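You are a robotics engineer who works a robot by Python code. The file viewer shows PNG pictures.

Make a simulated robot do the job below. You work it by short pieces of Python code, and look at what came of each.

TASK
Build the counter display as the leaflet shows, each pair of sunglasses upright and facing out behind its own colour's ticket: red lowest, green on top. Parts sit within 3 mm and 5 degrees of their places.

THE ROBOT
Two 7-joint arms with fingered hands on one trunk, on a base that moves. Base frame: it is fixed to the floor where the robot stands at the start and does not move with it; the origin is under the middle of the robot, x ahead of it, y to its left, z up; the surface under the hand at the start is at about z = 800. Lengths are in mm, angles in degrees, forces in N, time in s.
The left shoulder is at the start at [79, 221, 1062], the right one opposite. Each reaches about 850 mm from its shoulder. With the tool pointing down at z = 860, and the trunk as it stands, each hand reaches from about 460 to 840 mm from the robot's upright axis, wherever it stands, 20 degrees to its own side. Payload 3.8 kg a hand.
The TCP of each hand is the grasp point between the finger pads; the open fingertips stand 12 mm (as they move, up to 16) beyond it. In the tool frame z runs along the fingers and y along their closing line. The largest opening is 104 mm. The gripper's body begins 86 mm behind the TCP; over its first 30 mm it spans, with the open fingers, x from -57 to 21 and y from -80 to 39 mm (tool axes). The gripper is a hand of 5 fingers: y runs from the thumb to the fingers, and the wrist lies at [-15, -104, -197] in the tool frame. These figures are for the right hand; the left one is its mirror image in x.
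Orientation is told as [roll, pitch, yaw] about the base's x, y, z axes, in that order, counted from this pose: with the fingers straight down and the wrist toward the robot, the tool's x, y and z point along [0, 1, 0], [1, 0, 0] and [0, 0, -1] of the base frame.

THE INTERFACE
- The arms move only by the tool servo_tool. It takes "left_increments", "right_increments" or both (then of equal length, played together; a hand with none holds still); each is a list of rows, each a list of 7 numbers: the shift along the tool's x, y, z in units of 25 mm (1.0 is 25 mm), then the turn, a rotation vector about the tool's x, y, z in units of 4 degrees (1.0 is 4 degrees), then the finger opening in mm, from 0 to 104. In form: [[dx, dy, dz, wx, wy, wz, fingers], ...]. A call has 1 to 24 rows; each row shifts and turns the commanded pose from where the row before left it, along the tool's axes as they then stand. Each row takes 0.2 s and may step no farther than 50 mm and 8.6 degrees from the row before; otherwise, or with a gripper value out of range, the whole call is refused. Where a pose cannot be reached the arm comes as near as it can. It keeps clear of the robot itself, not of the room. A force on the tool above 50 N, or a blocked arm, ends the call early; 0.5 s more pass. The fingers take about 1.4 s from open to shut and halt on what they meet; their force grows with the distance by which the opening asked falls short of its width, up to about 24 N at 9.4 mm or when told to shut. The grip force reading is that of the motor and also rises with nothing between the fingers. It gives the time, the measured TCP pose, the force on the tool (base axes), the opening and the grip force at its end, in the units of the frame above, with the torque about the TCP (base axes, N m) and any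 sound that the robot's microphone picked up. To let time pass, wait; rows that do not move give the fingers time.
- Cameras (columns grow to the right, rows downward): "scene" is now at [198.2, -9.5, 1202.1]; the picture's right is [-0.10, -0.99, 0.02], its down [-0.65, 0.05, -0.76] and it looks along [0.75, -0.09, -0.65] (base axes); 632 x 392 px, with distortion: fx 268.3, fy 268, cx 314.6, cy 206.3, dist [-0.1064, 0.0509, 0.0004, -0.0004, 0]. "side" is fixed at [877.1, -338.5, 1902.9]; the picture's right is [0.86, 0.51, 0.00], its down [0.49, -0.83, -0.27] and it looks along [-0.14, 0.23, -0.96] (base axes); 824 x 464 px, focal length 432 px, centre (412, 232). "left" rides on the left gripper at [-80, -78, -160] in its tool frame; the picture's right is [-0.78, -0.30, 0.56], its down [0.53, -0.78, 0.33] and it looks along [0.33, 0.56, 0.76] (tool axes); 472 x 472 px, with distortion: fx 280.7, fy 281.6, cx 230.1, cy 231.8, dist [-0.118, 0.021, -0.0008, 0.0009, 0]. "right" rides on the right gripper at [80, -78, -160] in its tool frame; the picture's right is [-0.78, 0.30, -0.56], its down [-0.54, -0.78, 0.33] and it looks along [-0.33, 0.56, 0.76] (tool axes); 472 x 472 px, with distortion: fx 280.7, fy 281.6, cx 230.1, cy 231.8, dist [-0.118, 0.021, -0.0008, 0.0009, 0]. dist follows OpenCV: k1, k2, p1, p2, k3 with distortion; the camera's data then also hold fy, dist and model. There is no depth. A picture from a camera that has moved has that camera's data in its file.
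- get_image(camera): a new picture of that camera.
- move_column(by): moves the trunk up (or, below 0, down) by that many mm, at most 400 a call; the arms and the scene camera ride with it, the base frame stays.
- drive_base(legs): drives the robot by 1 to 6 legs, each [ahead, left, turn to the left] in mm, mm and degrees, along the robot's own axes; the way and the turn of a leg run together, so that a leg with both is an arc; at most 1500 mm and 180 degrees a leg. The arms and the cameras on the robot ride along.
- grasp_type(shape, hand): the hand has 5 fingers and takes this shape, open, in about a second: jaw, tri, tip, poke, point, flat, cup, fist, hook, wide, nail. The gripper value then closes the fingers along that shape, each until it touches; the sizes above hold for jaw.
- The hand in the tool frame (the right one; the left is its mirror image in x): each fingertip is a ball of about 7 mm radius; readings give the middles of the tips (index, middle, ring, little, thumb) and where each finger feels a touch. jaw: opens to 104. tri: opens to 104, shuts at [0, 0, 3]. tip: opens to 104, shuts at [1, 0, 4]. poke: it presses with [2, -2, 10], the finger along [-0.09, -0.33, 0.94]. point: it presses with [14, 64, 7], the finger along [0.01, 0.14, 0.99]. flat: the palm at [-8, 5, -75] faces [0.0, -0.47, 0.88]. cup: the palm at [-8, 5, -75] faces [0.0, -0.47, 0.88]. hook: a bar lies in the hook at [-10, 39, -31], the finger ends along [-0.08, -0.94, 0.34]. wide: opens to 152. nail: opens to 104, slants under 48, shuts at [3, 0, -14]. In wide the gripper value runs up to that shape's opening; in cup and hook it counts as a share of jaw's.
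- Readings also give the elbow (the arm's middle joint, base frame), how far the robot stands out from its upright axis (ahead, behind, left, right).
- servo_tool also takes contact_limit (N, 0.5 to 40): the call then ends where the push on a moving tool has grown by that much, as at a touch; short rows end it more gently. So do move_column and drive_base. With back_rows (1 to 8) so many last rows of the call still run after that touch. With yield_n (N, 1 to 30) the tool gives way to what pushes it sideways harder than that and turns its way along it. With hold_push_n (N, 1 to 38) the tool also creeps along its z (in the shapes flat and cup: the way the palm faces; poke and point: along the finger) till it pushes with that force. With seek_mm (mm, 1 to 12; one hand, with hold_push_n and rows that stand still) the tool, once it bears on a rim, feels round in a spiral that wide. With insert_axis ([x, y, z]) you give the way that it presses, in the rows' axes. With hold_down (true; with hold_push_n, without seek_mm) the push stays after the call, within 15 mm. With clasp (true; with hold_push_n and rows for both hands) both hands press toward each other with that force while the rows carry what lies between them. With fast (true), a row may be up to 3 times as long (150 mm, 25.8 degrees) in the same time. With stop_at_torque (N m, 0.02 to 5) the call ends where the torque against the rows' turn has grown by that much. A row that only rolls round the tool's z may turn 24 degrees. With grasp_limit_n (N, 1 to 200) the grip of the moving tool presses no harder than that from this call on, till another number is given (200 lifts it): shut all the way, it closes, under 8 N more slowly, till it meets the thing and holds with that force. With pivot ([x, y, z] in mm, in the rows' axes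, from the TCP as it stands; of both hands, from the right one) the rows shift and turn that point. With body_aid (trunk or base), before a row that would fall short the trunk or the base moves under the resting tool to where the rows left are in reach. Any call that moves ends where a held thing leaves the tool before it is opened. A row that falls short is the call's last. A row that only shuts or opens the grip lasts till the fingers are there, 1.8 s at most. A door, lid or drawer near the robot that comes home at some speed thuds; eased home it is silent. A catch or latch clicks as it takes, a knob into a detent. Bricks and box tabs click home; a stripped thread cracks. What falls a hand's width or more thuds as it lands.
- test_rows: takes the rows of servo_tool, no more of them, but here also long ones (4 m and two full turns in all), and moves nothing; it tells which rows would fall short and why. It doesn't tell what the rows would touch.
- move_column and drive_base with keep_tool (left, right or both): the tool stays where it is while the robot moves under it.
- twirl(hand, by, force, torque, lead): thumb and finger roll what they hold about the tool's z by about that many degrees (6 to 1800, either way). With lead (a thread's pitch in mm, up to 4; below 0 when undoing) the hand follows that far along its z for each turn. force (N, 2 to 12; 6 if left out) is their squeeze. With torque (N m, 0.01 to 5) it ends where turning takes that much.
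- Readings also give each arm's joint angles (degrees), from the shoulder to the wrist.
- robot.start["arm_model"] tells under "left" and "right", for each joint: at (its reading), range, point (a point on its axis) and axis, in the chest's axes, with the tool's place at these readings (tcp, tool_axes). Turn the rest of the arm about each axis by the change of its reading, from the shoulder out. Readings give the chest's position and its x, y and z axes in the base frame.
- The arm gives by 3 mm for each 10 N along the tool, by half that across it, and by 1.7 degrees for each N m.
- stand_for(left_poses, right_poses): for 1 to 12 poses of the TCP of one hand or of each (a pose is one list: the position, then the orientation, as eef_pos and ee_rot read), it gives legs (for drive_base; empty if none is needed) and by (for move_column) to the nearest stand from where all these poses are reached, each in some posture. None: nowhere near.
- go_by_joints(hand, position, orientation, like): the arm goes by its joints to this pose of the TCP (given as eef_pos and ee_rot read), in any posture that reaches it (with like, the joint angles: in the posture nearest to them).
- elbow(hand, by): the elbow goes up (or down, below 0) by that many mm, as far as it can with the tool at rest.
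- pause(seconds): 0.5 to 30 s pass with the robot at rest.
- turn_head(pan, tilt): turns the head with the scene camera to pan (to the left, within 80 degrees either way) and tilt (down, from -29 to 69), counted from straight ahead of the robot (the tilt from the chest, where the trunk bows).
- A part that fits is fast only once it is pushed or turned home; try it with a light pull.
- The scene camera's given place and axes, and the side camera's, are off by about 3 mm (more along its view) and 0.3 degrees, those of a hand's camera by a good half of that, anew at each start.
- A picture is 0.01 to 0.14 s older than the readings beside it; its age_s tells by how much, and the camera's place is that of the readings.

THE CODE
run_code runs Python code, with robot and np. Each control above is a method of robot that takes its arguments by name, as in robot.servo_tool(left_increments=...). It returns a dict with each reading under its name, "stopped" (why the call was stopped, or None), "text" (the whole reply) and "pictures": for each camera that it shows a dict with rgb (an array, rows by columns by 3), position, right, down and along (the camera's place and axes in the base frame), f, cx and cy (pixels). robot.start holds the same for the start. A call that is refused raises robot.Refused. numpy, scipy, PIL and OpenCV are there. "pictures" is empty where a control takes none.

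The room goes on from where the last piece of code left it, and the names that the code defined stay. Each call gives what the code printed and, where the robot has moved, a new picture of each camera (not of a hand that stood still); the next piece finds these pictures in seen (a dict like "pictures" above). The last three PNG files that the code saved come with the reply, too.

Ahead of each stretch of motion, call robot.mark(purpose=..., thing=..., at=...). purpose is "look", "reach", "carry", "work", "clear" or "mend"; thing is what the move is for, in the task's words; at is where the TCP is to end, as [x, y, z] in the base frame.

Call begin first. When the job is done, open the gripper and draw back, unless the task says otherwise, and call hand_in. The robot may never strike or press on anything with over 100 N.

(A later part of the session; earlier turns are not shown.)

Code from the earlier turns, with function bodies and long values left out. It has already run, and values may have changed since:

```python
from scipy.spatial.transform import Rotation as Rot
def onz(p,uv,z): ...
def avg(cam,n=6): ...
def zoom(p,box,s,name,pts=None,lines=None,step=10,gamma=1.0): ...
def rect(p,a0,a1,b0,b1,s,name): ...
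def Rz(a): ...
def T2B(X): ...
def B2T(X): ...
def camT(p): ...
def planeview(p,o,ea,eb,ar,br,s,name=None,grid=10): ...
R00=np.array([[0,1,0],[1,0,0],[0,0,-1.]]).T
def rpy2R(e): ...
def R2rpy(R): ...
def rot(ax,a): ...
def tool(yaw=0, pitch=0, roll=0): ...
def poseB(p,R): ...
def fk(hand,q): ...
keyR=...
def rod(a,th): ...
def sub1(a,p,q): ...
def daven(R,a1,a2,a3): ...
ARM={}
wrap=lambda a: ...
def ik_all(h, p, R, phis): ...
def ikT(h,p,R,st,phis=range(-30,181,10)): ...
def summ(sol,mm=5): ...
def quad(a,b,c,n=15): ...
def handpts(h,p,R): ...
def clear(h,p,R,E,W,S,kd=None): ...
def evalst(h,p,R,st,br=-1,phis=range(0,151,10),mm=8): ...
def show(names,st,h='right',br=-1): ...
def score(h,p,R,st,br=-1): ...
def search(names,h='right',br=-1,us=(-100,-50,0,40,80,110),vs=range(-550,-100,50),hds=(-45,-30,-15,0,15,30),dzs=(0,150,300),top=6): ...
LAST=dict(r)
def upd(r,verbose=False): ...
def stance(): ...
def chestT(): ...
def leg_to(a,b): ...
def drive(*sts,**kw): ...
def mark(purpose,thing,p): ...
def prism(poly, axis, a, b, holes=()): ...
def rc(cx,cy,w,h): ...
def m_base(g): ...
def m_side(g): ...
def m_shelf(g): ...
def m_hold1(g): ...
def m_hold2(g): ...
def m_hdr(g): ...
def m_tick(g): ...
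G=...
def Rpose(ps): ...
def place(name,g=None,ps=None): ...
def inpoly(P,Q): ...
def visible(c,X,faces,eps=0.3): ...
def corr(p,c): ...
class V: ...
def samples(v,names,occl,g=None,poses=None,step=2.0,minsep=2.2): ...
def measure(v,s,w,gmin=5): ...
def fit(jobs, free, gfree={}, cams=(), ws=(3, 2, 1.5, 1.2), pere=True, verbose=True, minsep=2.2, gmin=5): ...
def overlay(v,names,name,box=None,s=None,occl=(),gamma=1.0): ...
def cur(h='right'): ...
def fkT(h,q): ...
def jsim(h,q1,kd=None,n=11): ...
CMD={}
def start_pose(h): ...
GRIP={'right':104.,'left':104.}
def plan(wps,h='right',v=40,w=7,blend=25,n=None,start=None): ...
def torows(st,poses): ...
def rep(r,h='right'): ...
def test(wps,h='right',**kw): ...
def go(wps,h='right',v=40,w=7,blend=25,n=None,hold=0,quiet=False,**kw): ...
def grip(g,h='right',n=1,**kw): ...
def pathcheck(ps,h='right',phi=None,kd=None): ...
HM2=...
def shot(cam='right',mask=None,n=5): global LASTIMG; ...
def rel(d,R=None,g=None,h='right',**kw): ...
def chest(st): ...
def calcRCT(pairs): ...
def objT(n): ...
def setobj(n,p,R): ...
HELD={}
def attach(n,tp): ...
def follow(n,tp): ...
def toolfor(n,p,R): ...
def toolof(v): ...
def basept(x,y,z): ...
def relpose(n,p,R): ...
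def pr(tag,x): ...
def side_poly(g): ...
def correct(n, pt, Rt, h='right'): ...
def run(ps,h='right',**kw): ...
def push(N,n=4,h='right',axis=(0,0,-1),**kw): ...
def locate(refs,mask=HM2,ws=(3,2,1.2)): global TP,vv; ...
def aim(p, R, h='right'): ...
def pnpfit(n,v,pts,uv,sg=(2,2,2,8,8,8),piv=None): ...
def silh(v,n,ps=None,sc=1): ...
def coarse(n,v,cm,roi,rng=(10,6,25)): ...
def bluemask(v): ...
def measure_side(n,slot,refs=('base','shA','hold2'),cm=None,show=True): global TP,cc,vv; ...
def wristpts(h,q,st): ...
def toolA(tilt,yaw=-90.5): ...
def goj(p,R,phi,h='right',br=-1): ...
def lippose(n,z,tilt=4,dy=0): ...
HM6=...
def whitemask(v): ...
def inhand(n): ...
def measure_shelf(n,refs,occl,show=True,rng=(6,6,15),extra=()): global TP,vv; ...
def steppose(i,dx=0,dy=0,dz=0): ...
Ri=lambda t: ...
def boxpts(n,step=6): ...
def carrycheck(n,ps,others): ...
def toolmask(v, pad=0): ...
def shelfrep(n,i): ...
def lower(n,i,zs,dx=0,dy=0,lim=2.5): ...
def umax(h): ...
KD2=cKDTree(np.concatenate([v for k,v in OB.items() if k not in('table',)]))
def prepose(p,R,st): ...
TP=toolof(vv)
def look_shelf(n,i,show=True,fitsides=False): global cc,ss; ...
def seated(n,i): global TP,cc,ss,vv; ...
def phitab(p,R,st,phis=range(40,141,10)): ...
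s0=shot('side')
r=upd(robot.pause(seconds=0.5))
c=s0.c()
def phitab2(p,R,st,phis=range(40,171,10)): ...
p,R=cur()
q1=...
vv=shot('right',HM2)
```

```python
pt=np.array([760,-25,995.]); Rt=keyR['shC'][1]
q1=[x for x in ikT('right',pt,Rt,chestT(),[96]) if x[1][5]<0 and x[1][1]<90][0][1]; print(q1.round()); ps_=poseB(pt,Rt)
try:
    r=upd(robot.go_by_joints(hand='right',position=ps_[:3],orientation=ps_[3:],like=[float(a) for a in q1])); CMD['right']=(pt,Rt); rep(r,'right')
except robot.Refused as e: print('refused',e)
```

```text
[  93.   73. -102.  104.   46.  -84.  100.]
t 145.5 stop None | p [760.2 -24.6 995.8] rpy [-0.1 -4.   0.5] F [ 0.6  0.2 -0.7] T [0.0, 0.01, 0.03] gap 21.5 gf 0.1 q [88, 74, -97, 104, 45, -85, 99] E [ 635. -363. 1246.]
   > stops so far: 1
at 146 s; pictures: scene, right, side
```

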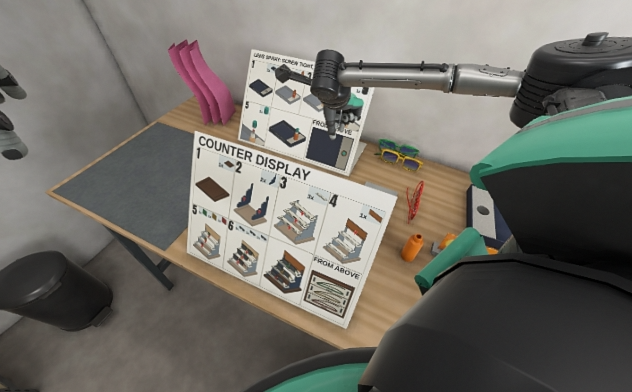

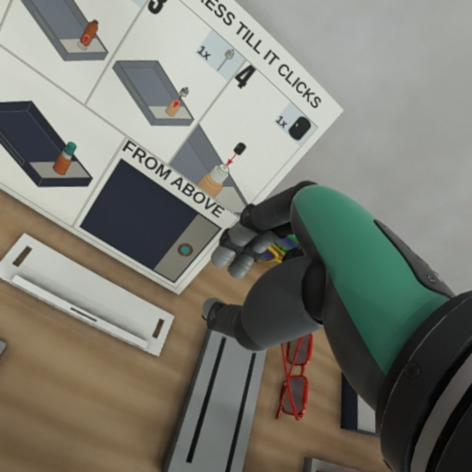

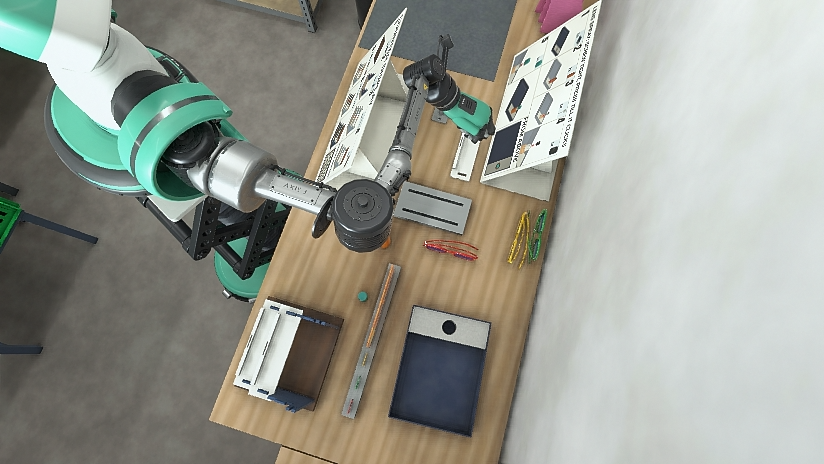

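```python
locate(['shC','hold1'],HM2)
p1,Rl=aim(*lippose('shC',28))
wp=[(p1+[0,0,50],Rl,22),(p1,Rl,22)]
ps=test(wp,v=28,blend=25)
def armclear(kd=None):
    q=np.array(LAST['right_joint angles']); p,R,pts=fkT('right',q); return round(clear('right',p,R,pts[3],pts[5],pts[1],kd))
k=[i for i,x in enumerate(ps) if x[0][2]<900][0]
r=run(ps[:k+1]); print(armclear())
E=B2T(r['right_elbow'])
if E[2]>1160 and not r['stopped']:
    r=go([(p1,Rl,22)],v=22); print(armclear())
locate(['shC'],HM2); print('want',lippose('shC',28)[0],R2rpy(lippose('shC',28)[1]))
overlay(vv,['shC'],'a.png',box=(40,120,340,380))
```

```text
tool [759.9 -26.  995.7] [-0.2 -4.1  0.5] e [-0.27, 0.03, 1.18, -0.05, -0.04, -0.08]
8 rows: every row is in reach
t 147.2 stop None | p [736.2  28.9 886. ] rpy [ 0.3 -3.8  0.4] F [-0.3 -0.7 -0.3] T [0.02, -0.0, 0.0] gap 21.6 gf 0.0 q [79, 58, -102, 89, 41, -77, 110] E [ 627. -290. 1205.]
   > right joints allow a turn about the tool's z of: [90.0, -70.0]
   > stops so far: 1
35
t 148.3 stop None | p [741.3  33.1 830. ] rpy [ 0.3 -3.7  0.4] F [0.2 0.6 0.6] T [0.01, 0.03, -0.02] gap 21.6 gf 0.1 q [73, 52, -102, 80, 38, -71, 113] E [ 622. -268. 1181.]
   > right joints allow a turn about the tool's z of: [70.0, -70.0]
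   > stops so far: 1
44
tool [742.3  32.3 830.3] [ 0.1 -3.8  0.3] e [-0.02, 0.17, 0.03, 0.02, 0.0, -0.01]
want [738.7  32.3 829.9] [ 0.  -4.   0.4]
at 148 s; pictures: scene, right, side, a.png
```

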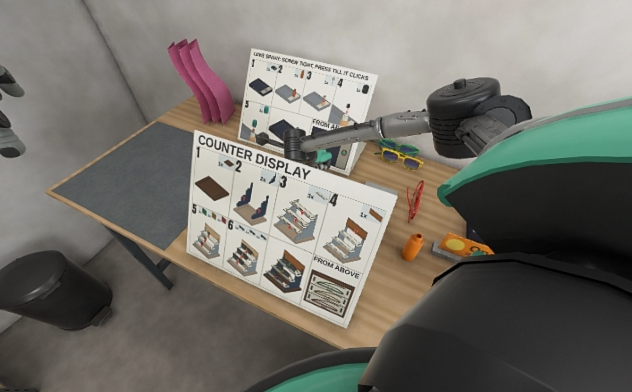

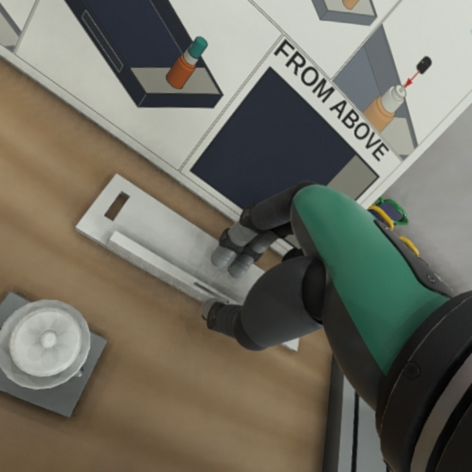

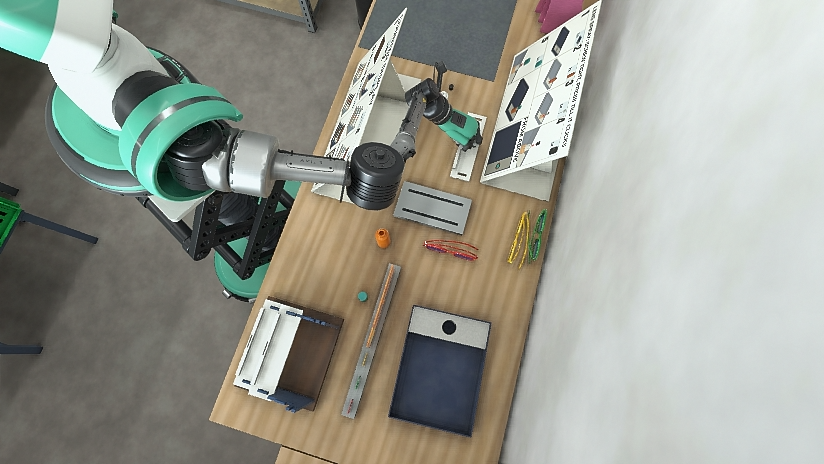

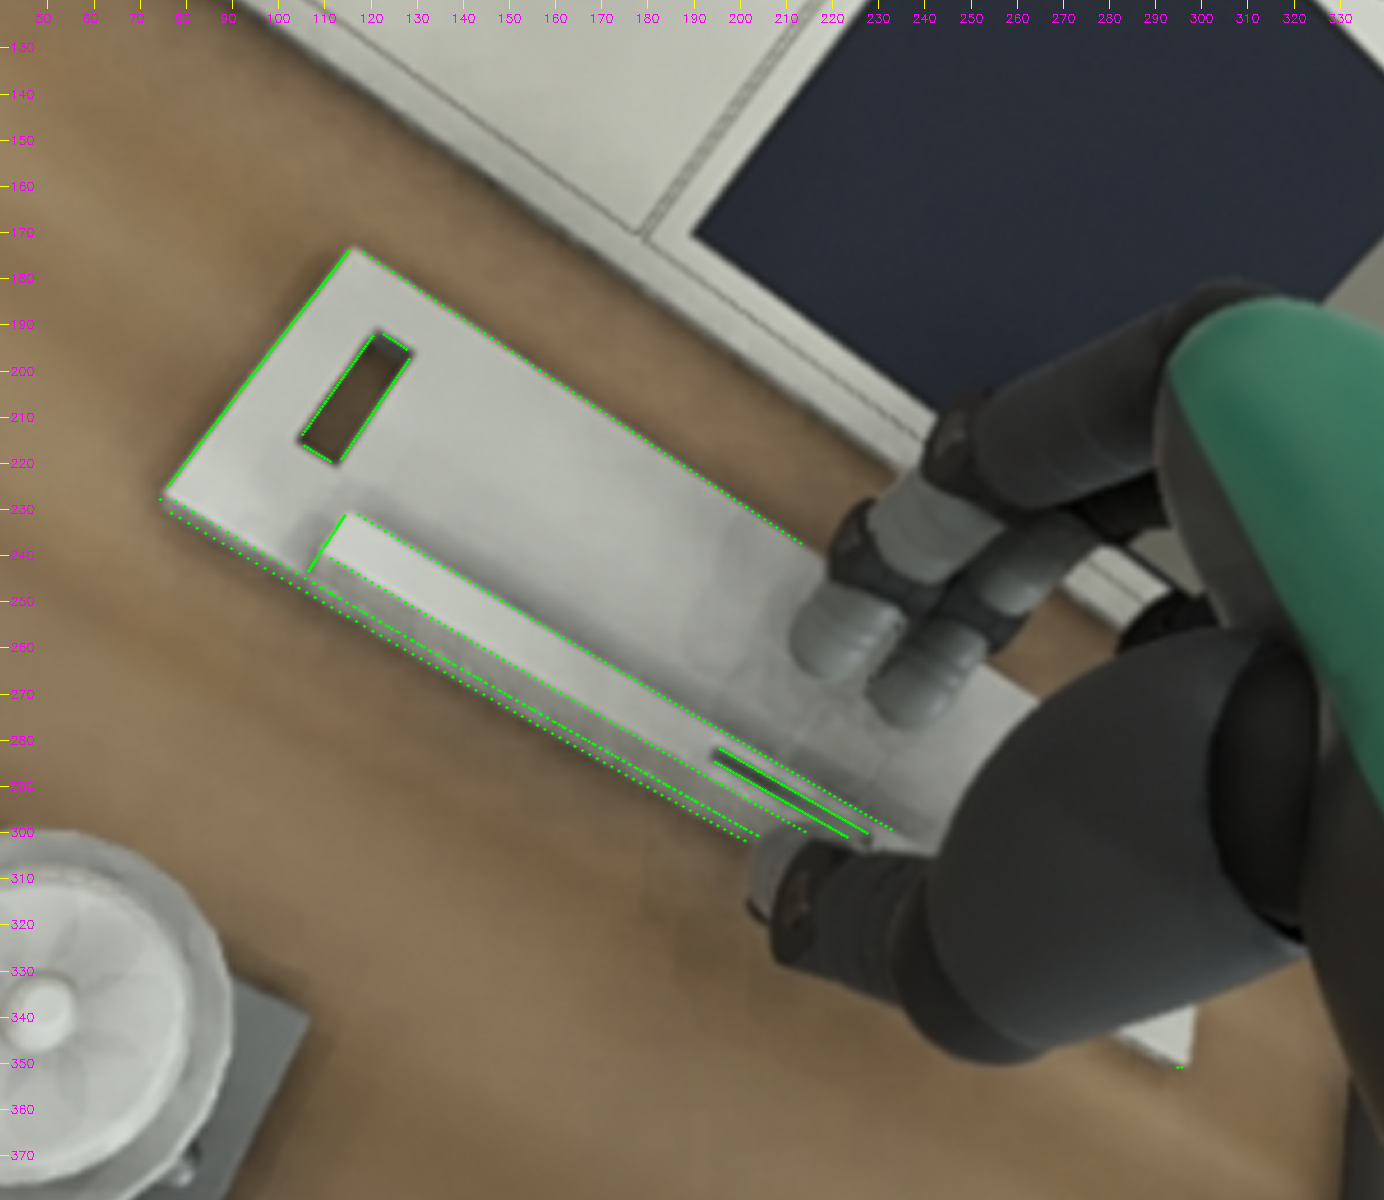

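```python
p2,Rl2=aim(*lippose('shC',12)); pm,_=aim(*lippose('shC',23))
wp=[(pm,Rl2,21),(p2,Rl2,16)]
r=go(wp,v=3.5,blend=0,contact_limit=2)
locate(['shC'],HM2); print('want',lippose('shC',13.5)[0], armclear())
if abs(TP[0][2]-815.4)<2 and abs(TP[0][0]-lippose('shC',13.5)[0][0])<3:
    r=grip(2.8)
    vv=shot('right',HM6); TP=toolof(vv); fit([(vv,['shC'],['shC'])],{'shC':[3,3,0,0,0,3]},ws=(5,3,2,1.2),pere=False); attach('shC',TP); print(inhand('shC'))
```

```text
t 150.2 stop stopped in row 7 (right hand): the force on the tool changed by as much as was asked; the commanded pose now lies on the row's line, as far along as the tool got | p [738.9  34.  816.5] rpy [-0.1 -4.4  0.4] F [-0.2  0.1  0.7] T [0.01, -0.03, 0.01] gap 15.8 gf 0.0 q [72, 50, -104, 78, 38, -70, 115] E [ 614. -264. 1177.]
   > right joints allow a turn about the tool's z of: [60.0, -70.0]
   > stops so far: 1
tool [739.9  31.9 815.8] [-0.1 -4.5  0.3] e [0.91, 0.42, 0.04, 0.03, -0.1, -0.06]
want [738.7  32.3 815.4] 38
t 151.3 stop None | p [739.1  34.2 816.2] rpy [-0.1 -4.4  0.4] F [ 0.3  0.5 -0.1] T [0.06, -0.02, 0.01] gap 7.2 gf 11.3 q [72, 50, -104, 78, 38, -70, 115] E [ 614. -261. 1178.]
   > right_mean force: [-0.07, 0.12, 0.59]
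   > right_touch: [[7.6, 6.5, 5.5], [-9.3, 3.8, 3.0], -, -, [0.1, -4.6, 2.2]]
   > right joints allow a turn about the tool's z of: [60.0, -70.0]
   > stops so far: 1
   tips [[7.9, 9.0, 3.1], [-9.3, 9.3, 3.1], [-25.5, -6.6, -59.6], [-35.6, -6.9, -65.6], [0.1, -9.0, 2.2]]
right:324/0.15 
  shC [762.2, 33.69, 0, 0, 0, 0.79] sd [0.1, 0.07, 0.1]
([0.3, 21.0, 14.9], [4.45, -0.01, -0.36])
at 151 s; pictures: scene, right, side
```

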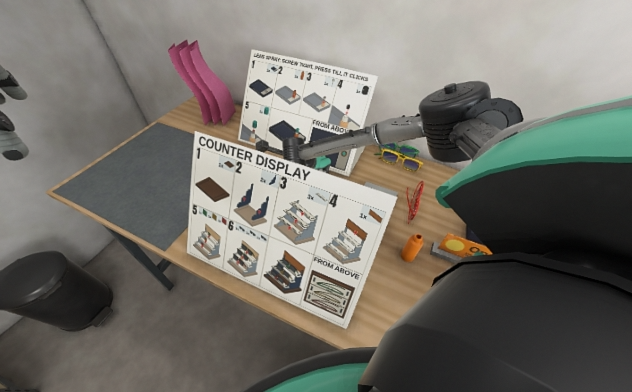

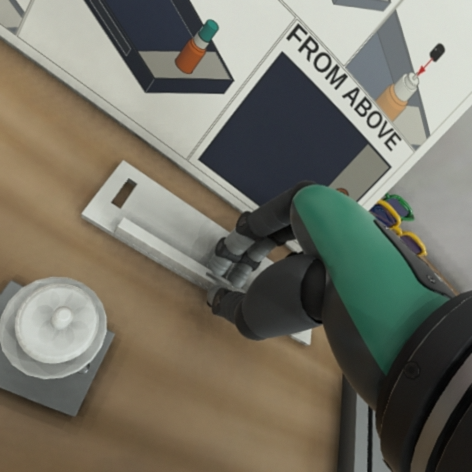

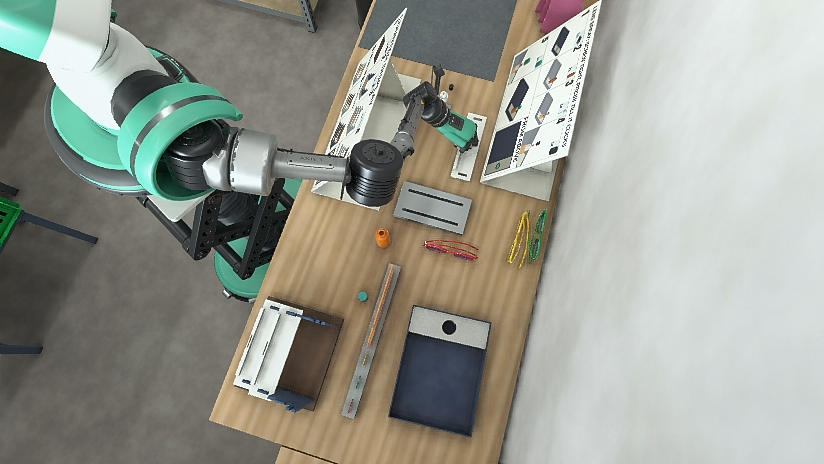

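```python
keyR['top']=toolfor('shC',*steppose(2)); keyR['topup']=(keyR['top'][0]+[-30,0,95],keyR['top'][1]); print(keyR['top'][0])
for st in [(-20,-300,0,0),(-40,-350,0,0),(0,-330,-10,0),(20,-300,-20,0),(-30,-400,-10,0)]:
    d=keyR['top'][0][:2]-st[:2]; print(st,'rel bearing',round(np.degrees(np.arctan2(d[1],d[0]))-st[2]),'r',round(np.hypot(*d)))
    phitab(*keyR['top'],st,(60,80,100)); print('  up'); phitab(*keyR['topup'],st,(60,80,100))
```

```text
[ 511.8 -629.4  956.2]
(-20, -300, 0, 0) rel bearing -32 r 626
    60 [22, 55, -21, 105, 41, -63, 27] m 39 c 207 [  86. -756. 1101.]
    80 [43, 69, -50, 105, 47, -52, 40] m 39 c 207 [  97. -787. 1173.]
    100 [93, 72, -109, 105, 51, -41, 54] m 37 c 207 [ 117. -792. 1249.]
  up
    60 [24, 61, -12, 115, 49, -75, 29] m 28 c 302 [  80. -775. 1131.]
    80 [46, 77, -42, 115, 58, -62, 39] m 28 c 302 [  75. -803. 1211.]
    100 [-47, 103, 43, 115, 64, -48, 49] m 18 c 302 [  79. -803. 1296.]
    100 [133, 77, -137, 115, 64, -48, 49] m 9 c 302 [  79. -803. 1296.]
(-40, -350, 0, 0) rel bearing -27 r 619
    60 [33, 51, -33, 103, 36, -65, 34] m 40 c 207 [ 100. -790. 1102.]
    80 [55, 62, -63, 103, 43, -55, 47] m 40 c 207 [ 115. -819. 1172.]
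    100 [92, 64, -108, 103, 48, -45, 61] m 39 c 207 [ 135. -822. 1247.]
  up
    60 [37, 57, -27, 114, 45, -77, 35] m 30 c 302 [  99. -809. 1131.]
    80 [64, 70, -60, 114, 53, -65, 46] m 30 c 302 [  97. -838. 1210.]
    100 [-64, 110, 61, 114, 60, -52, 56] m 1 c 302 [ 101. -838. 1294.]
    100 [116, 70, -119, 114, 60, -52, 56] m 27 c 302 [ 101. -838. 1294.]
(0, -330, -10, 0) rel bearing -20 r 593
    60 [40, 47, -42, 102, 38, -64, 31] m 41 c 207 [  93. -775. 1101.]
    80 [62, 56, -71, 102, 45, -54, 44] m 41 c 207 [ 106. -804. 1171.]
    100 [91, 56, -107, 102, 50, -43, 57] m 39 c 207 [ 125. -808. 1245.]
  up
    60 [45, 52, -36, 113, 46, -76, 32] m 30 c 302 [  90. -794. 1130.]
    80 [70, 63, -68, 113, 55, -64, 43] m 30 c 302 [  87. -822. 1209.]
    100 [109, 63, -112, 113, 62, -51, 53] m 30 c 302 [  91. -823. 1292.]
(20, -300, -20, 0) rel bearing -14 r 592
    60 [49, 40, -50, 95, 42, -61, 24] m 48 c 207 [  79. -739. 1106.]
    80 [68, 47, -76, 95, 50, -51, 36] m 48 c 207 [  88. -767. 1172.]
    100 [90, 47, -106, 95, 56, -40, 47] m 41 c 207 [ 105. -773. 1242.]
  up
    60 [54, 45, -45, 106, 49, -73, 26] m 37 c 302 [  72. -759. 1135.]
    80 [76, 54, -73, 106, 59, -61, 36] m 37 c 302 [  67. -787. 1210.]
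    100 [104, 54, -107, 106, 67, -47, 44] m 37 c 302 [  70. -788. 1289.]
(-30, -400, -10, 0) rel bearing -13 r 588
    60 [50, 38, -53, 97, 33, -66, 39] m 46 c 207 [ 113. -814. 1104.]
    80 [69, 44, -78, 97, 41, -58, 52] m 46 c 207 [ 129. -840. 1171.]
    100 [91, 44, -106, 97, 48, -48, 64] m 41 c 207 [ 147. -841. 1242.]
  up
    60 [55, 42, -48, 108, 41, -79, 40] m 35 c 302 [ 114. -833. 1133.]
    80 [77, 50, -74, 108, 50, -68, 51] m 35 c 302 [ 116. -861. 1208.]
    100 [103, 50, -106, 108, 58, -56, 61] m 35 c 302 [ 120. -861. 1289.]
at 151 s; pictures: none, as the robot has not moved
```

```python
ST=(0,-320,-10,0)
p0,R0=start_pose('right'); g=GRIP['right']
wp=[(p0+[2,0,70],R0,g),(np.array([738,55,1058.]),Rz(14)@R0,g)]
ps=test(wp,v=35,blend=40)
for p,R,_ in ps[::2]+[ps[-1]]:
    print(p.round()); phitab(p,R,chestT(),(85,100))
carrycheck('shC',ps,['hold1'])
```

```text
9 rows: every row is in reach
[740.  34. 831.]
    85 [54, 51, -75, 80, 27, -77, 104] m 37 c 33 [ 605. -289. 1136.]
    100 [71, 52, -99, 80, 36, -72, 112] m 42 c 38 [ 615. -271. 1177.]
[741.  36. 893.]
    85 [60, 56, -75, 88, 31, -82, 101] m 32 c 35 [ 618. -301. 1164.]
    100 [80, 57, -102, 88, 41, -77, 109] m 38 c 35 [ 626. -285. 1210.]
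[740.  43. 960.]
    85 [68, 61, -76, 94, 36, -85, 94] m 30 c 70 [ 627. -311. 1193.]
    100 [91, 60, -106, 94, 46, -78, 102] m 37 c 70 [ 633. -299. 1245.]
[ 739.   51. 1026.]
    85 [77, 63, -78, 97, 42, -86, 86] m 28 c 120 [ 633. -317. 1222.]
    100 [103, 62, -110, 97, 51, -78, 94] m 36 c 120 [ 634. -311. 1277.]
[ 738.   55. 1058.]
    85 [83, 64, -79, 98, 45, -87, 83] m 28 c 127 [ 634. -318. 1236.]
    100 [109, 63, -112, 98, 55, -78, 90] m 34 c 127 [ 633. -315. 1291.]
[ 738.   55. 1058.]
    85 [83, 64, -79, 98, 45, -87, 83] m 28 c 127 [ 634. -318. 1236.]
    100 [109, 63, -112, 98, 55, -78, 90] m 34 c 127 [ 633. -315. 1291.]
held clearance [28, 41, 58, 73, 85, 98, 111, 119, 123]
at 151 s; pictures: scene, side
```

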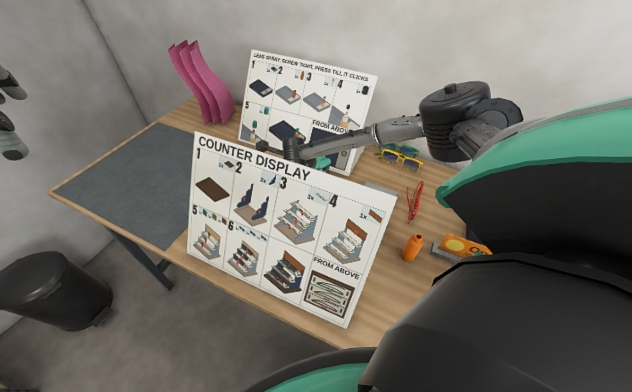

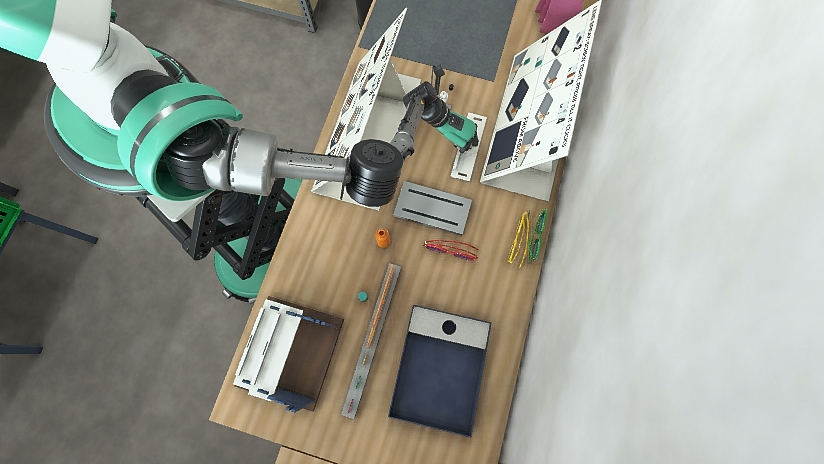

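```python
mark('carry','top shelf',keyR['top'][0])
r=go(wp,v=35,blend=40)
measure_shelf('shC',[],['shC'])
```

```text
t 153.8 stop None | p [ 739.9   55.3 1055. ] rpy [ 0.1 -4.2 14.3] F [ 0.3 -0.2  0.4] T [0.0, 0.0, 0.02] gap 6.6 gf 10.5 q [94, 65, -93, 98, 49, -83, 86] E [ 633. -321. 1258.]
   > right_touch: [[9.5, 4.3, 2.9], [-9.6, 3.9, 2.2], -, -, [0.3, -4.2, 3.4]]
   > right joints allow a turn about the tool's z of: [100.0, -150.0]
   > stops so far: 1
coarse [9.7, -5.8, 4.6] 16532
right:180/0.28 
  shC [758.2, 59.18, 243.31, 10.31, -3.27, 18.46] sd [0.4, 0.44, 0.75, 0.93, 0.43, 0.48]
in hand ([1.3, 19.2, 11.2], [1.36, 10.51, -3.94]) e [0.0, 0.0, 0.0, 0.0, 0.0, 0.0]
at 154 s; pictures: scene, right, side, a.png
```

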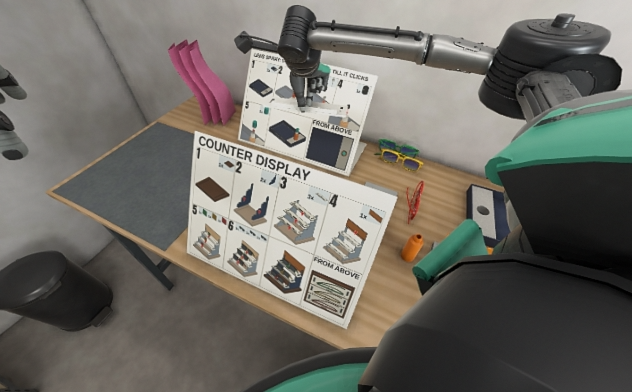

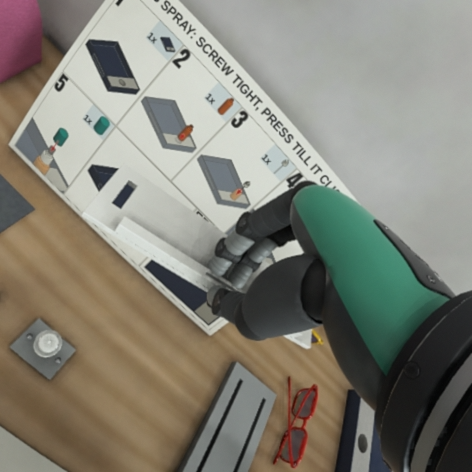

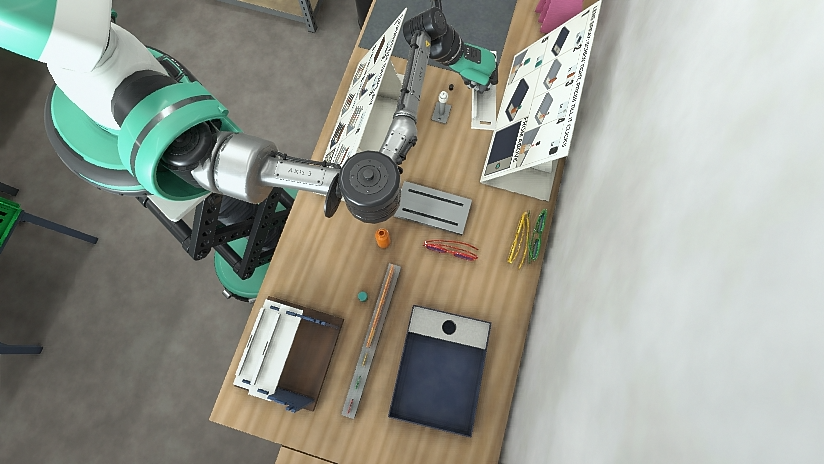

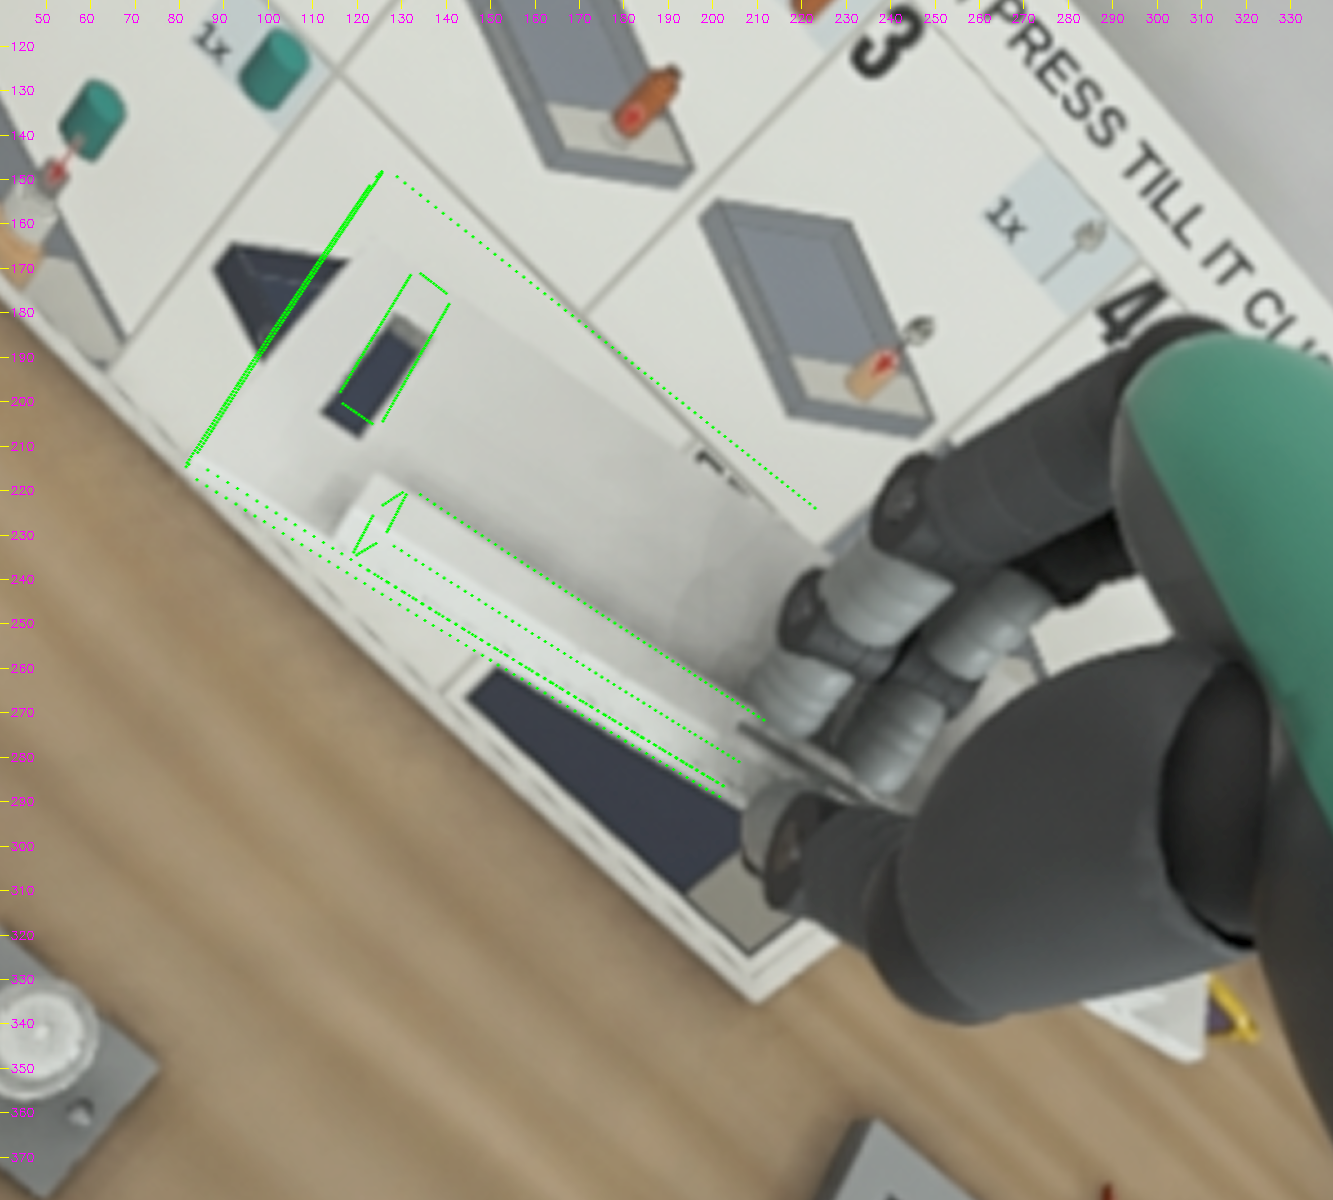

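```python
def sethand(n,p,rv): HELD[n]=(np.array(p,float),Rot.from_rotvec(rv,degrees=True).as_matrix()@R00.T)
sethand('shC',[0,20,17],[9,-1,1.2]); print(inhand('shC'))
r=drive(ST); CMD.pop('right',None); rep(r,'right')
measure_shelf('shC',[],['shC'])
```

```text
([0.0, 20.0, 17.0], [9.0, -1.0, 1.2])
legs [[-157.    9.  -73.]] stopped None stance [   0.4 -325.7   -8.7    0. ]
t 158.0 stop None | p [ 488.4 -800.5 1055.7] rpy [  0.1  -4.4 -57.7] F [ 0.7  0.  -0.6] T [-0.01, 0.01, -0.02] gap 3.9 gf 4.3 q [94, 65, -93, 98, 49, -83, 86] E [ 102. -817. 1259.]
   > right_touch: [[8.7, 3.6, 3.5], [-9.7, 4.2, 3.1], -, -, [-0.3, -4.7, 4.1]]
   > stops so far: 1
coarse [2.1, 1.6, 0.3] 3506
right:333/0.12 
  shC [497.91, -819.53, 236.97, -0.77, 6.08, -58.08] sd [0.24, 0.29, 0.58, 0.34, 0.22, 0.22]
in hand ([-0.0, 18.7, 17.3], [10.3, -0.87, 0.27]) e [0.0, 0.0, 0.0, 0.0, 0.0, 0.0]
at 158 s; pictures: scene, right, left, side, a.png
```

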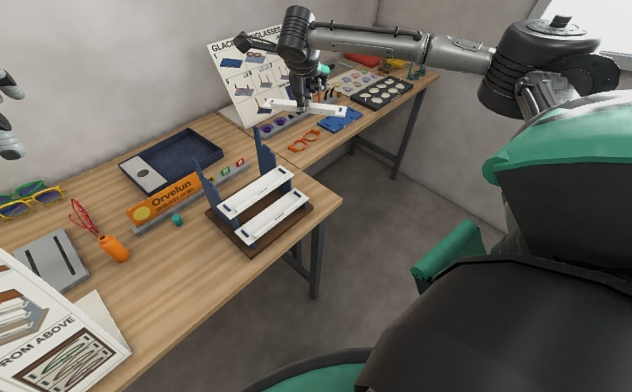

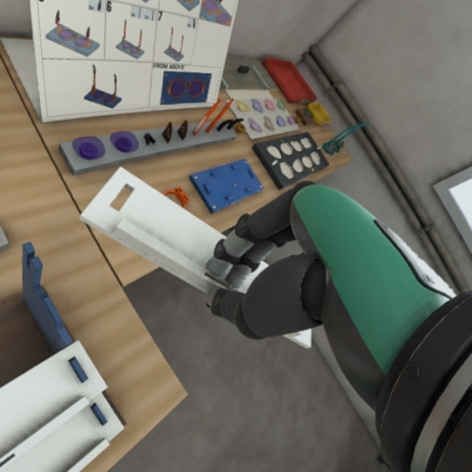

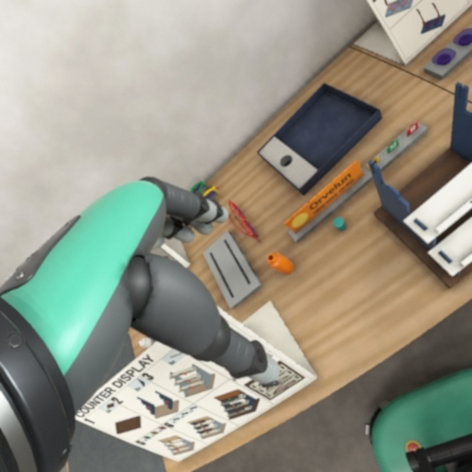

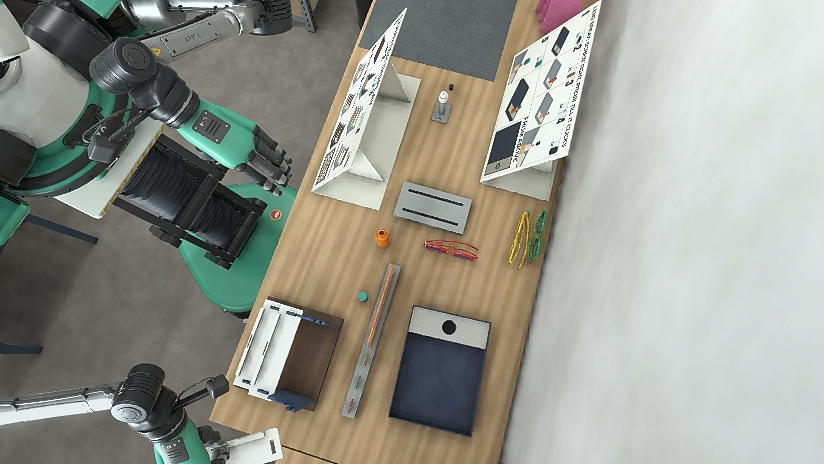

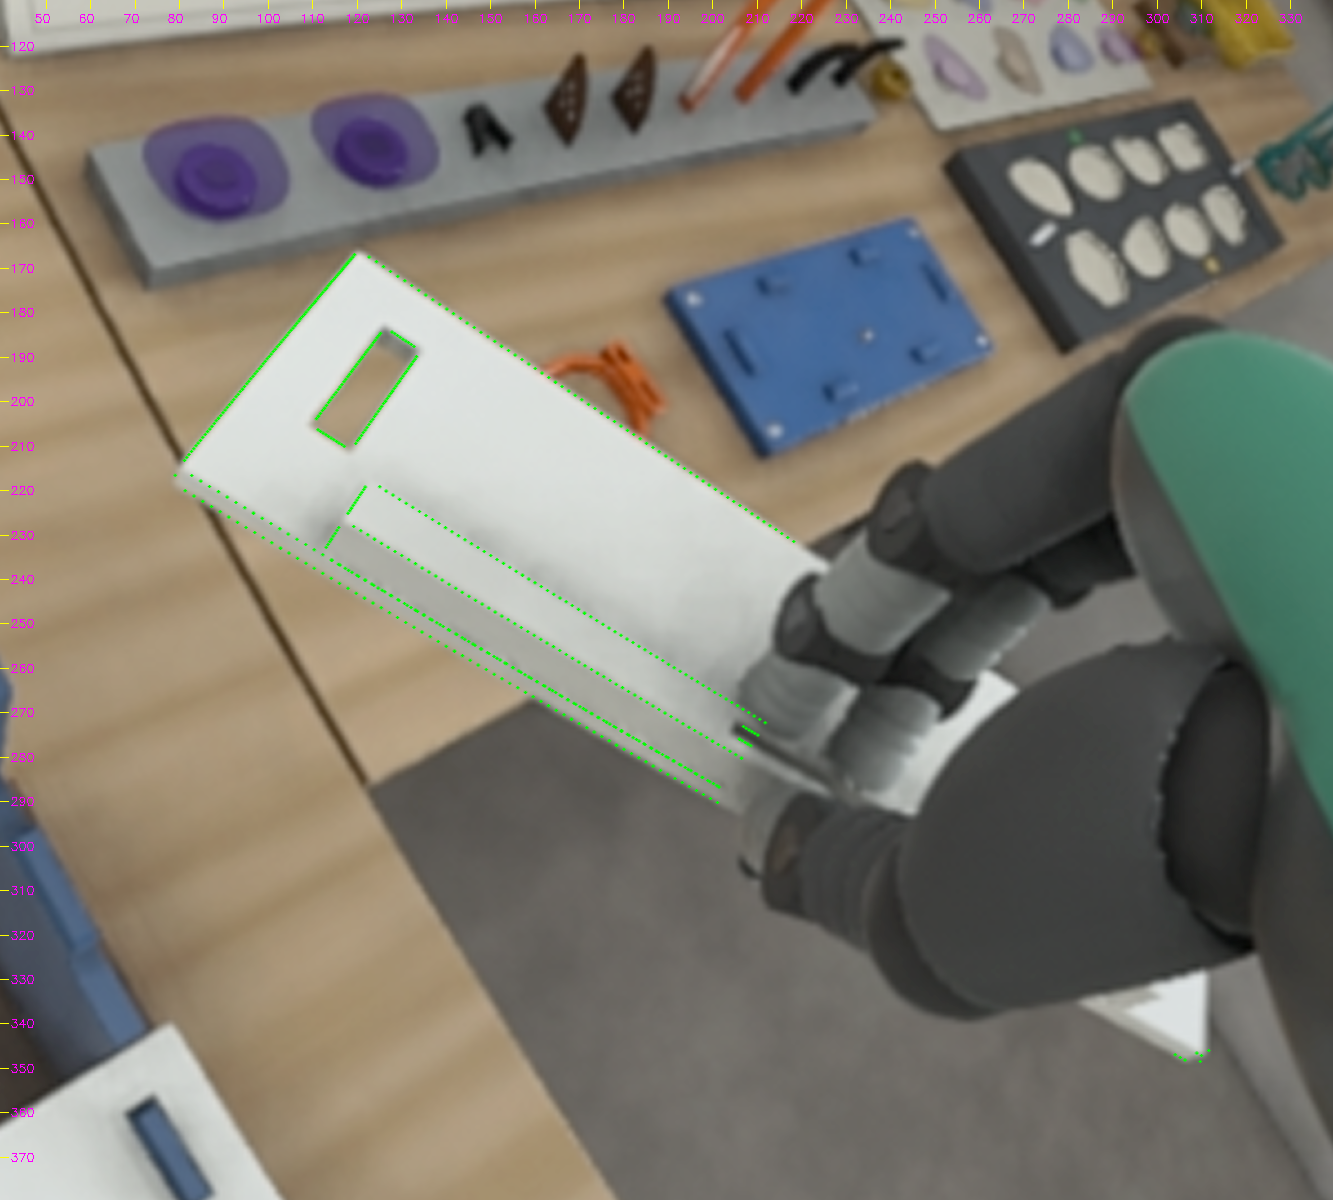

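```python
ph,Rh=toolfor('shC',*steppose(2,-14,0,G['th']+12)); g=GRIP['right']
wp=[(ph+[-15,-12,62],Rh,g),(ph,Rh,g)]
ps=test(wp,v=35,w=7.5,blend=30); carrycheck('shC',ps,['sL','sR','shB']); print(ph,R2rpy(Rh))
```

```text
12 rows: every row is in reach
held clearance [46, 42, 38, 38, 41, 46, 49, 42, 37, 22, 17, 12]
[ 498.4 -629.7  977.9] [  0.9 -10.3   0.5]
at 158 s; pictures: scene, side
```

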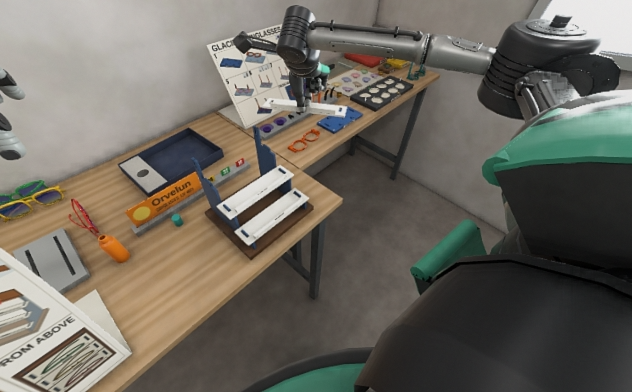

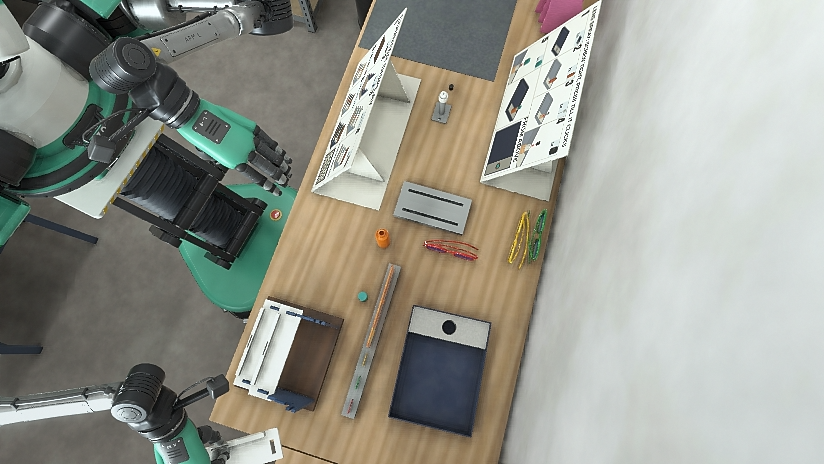

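```python
r=go(wp,v=35,w=7.5,blend=30)
look_shelf('shC',2)
```

```text
t 160.9 stop None | p [ 497.2 -629.1  978.4] rpy [  1.2 -10.2   0.3] F [ 0.6 -0.4 -1. ] T [-0.03, 0.01, -0.01] gap 4.8 gf 4.1 q [83, 67, -97, 112, 42, -43, 59] E [  89. -821. 1228.]
   > right_touch: [[8.9, 5.0, 2.7], [-8.7, 4.1, 2.9], -, -, [0.1, -4.5, 5.3]]
   > right joints allow a turn about the tool's z of: [140.0, -20.0]
   > stops so far: 1
coarse [-1.7, 3.8, -0.2] 12136
right:335/0.09 
  shC [517.13, -629.35, 159.78, -0.49, 3.36, 0.66] sd [0.39, 0.09, 0.51, 0.29, 0.22, 0.2]
in hand ([-0.1, 17.5, 18.5], [13.62, -1.61, -0.18]) e [0.02, -0.24, 0.16, -0.15, 0.09, 0.03]
rel [-16.75, -0.09, 18.58] [-0.49, 3.36, 0.32]
slots L,R (underside, vs tab top): [[-17.29, -0.08, 8.54], [-16.21, -0.07, 10.03]]
right:335/0.11 side:81/0.32 scene:50/0.26 
  shC [517.28, -629.31, 159.62, -0.49, 3.27, 0.65] sd [0.27, 0.08, 0.34, 0.23, 0.2, 0.16]
rel [-16.59, -0.06, 18.41] [-0.49, 3.27, 0.32]
slots L,R (underside, vs tab top): [[-17.14, -0.04, 8.37], [-16.06, -0.03, 9.88]]
at 161 s; pictures: scene, right, side, a.png, b.png
```

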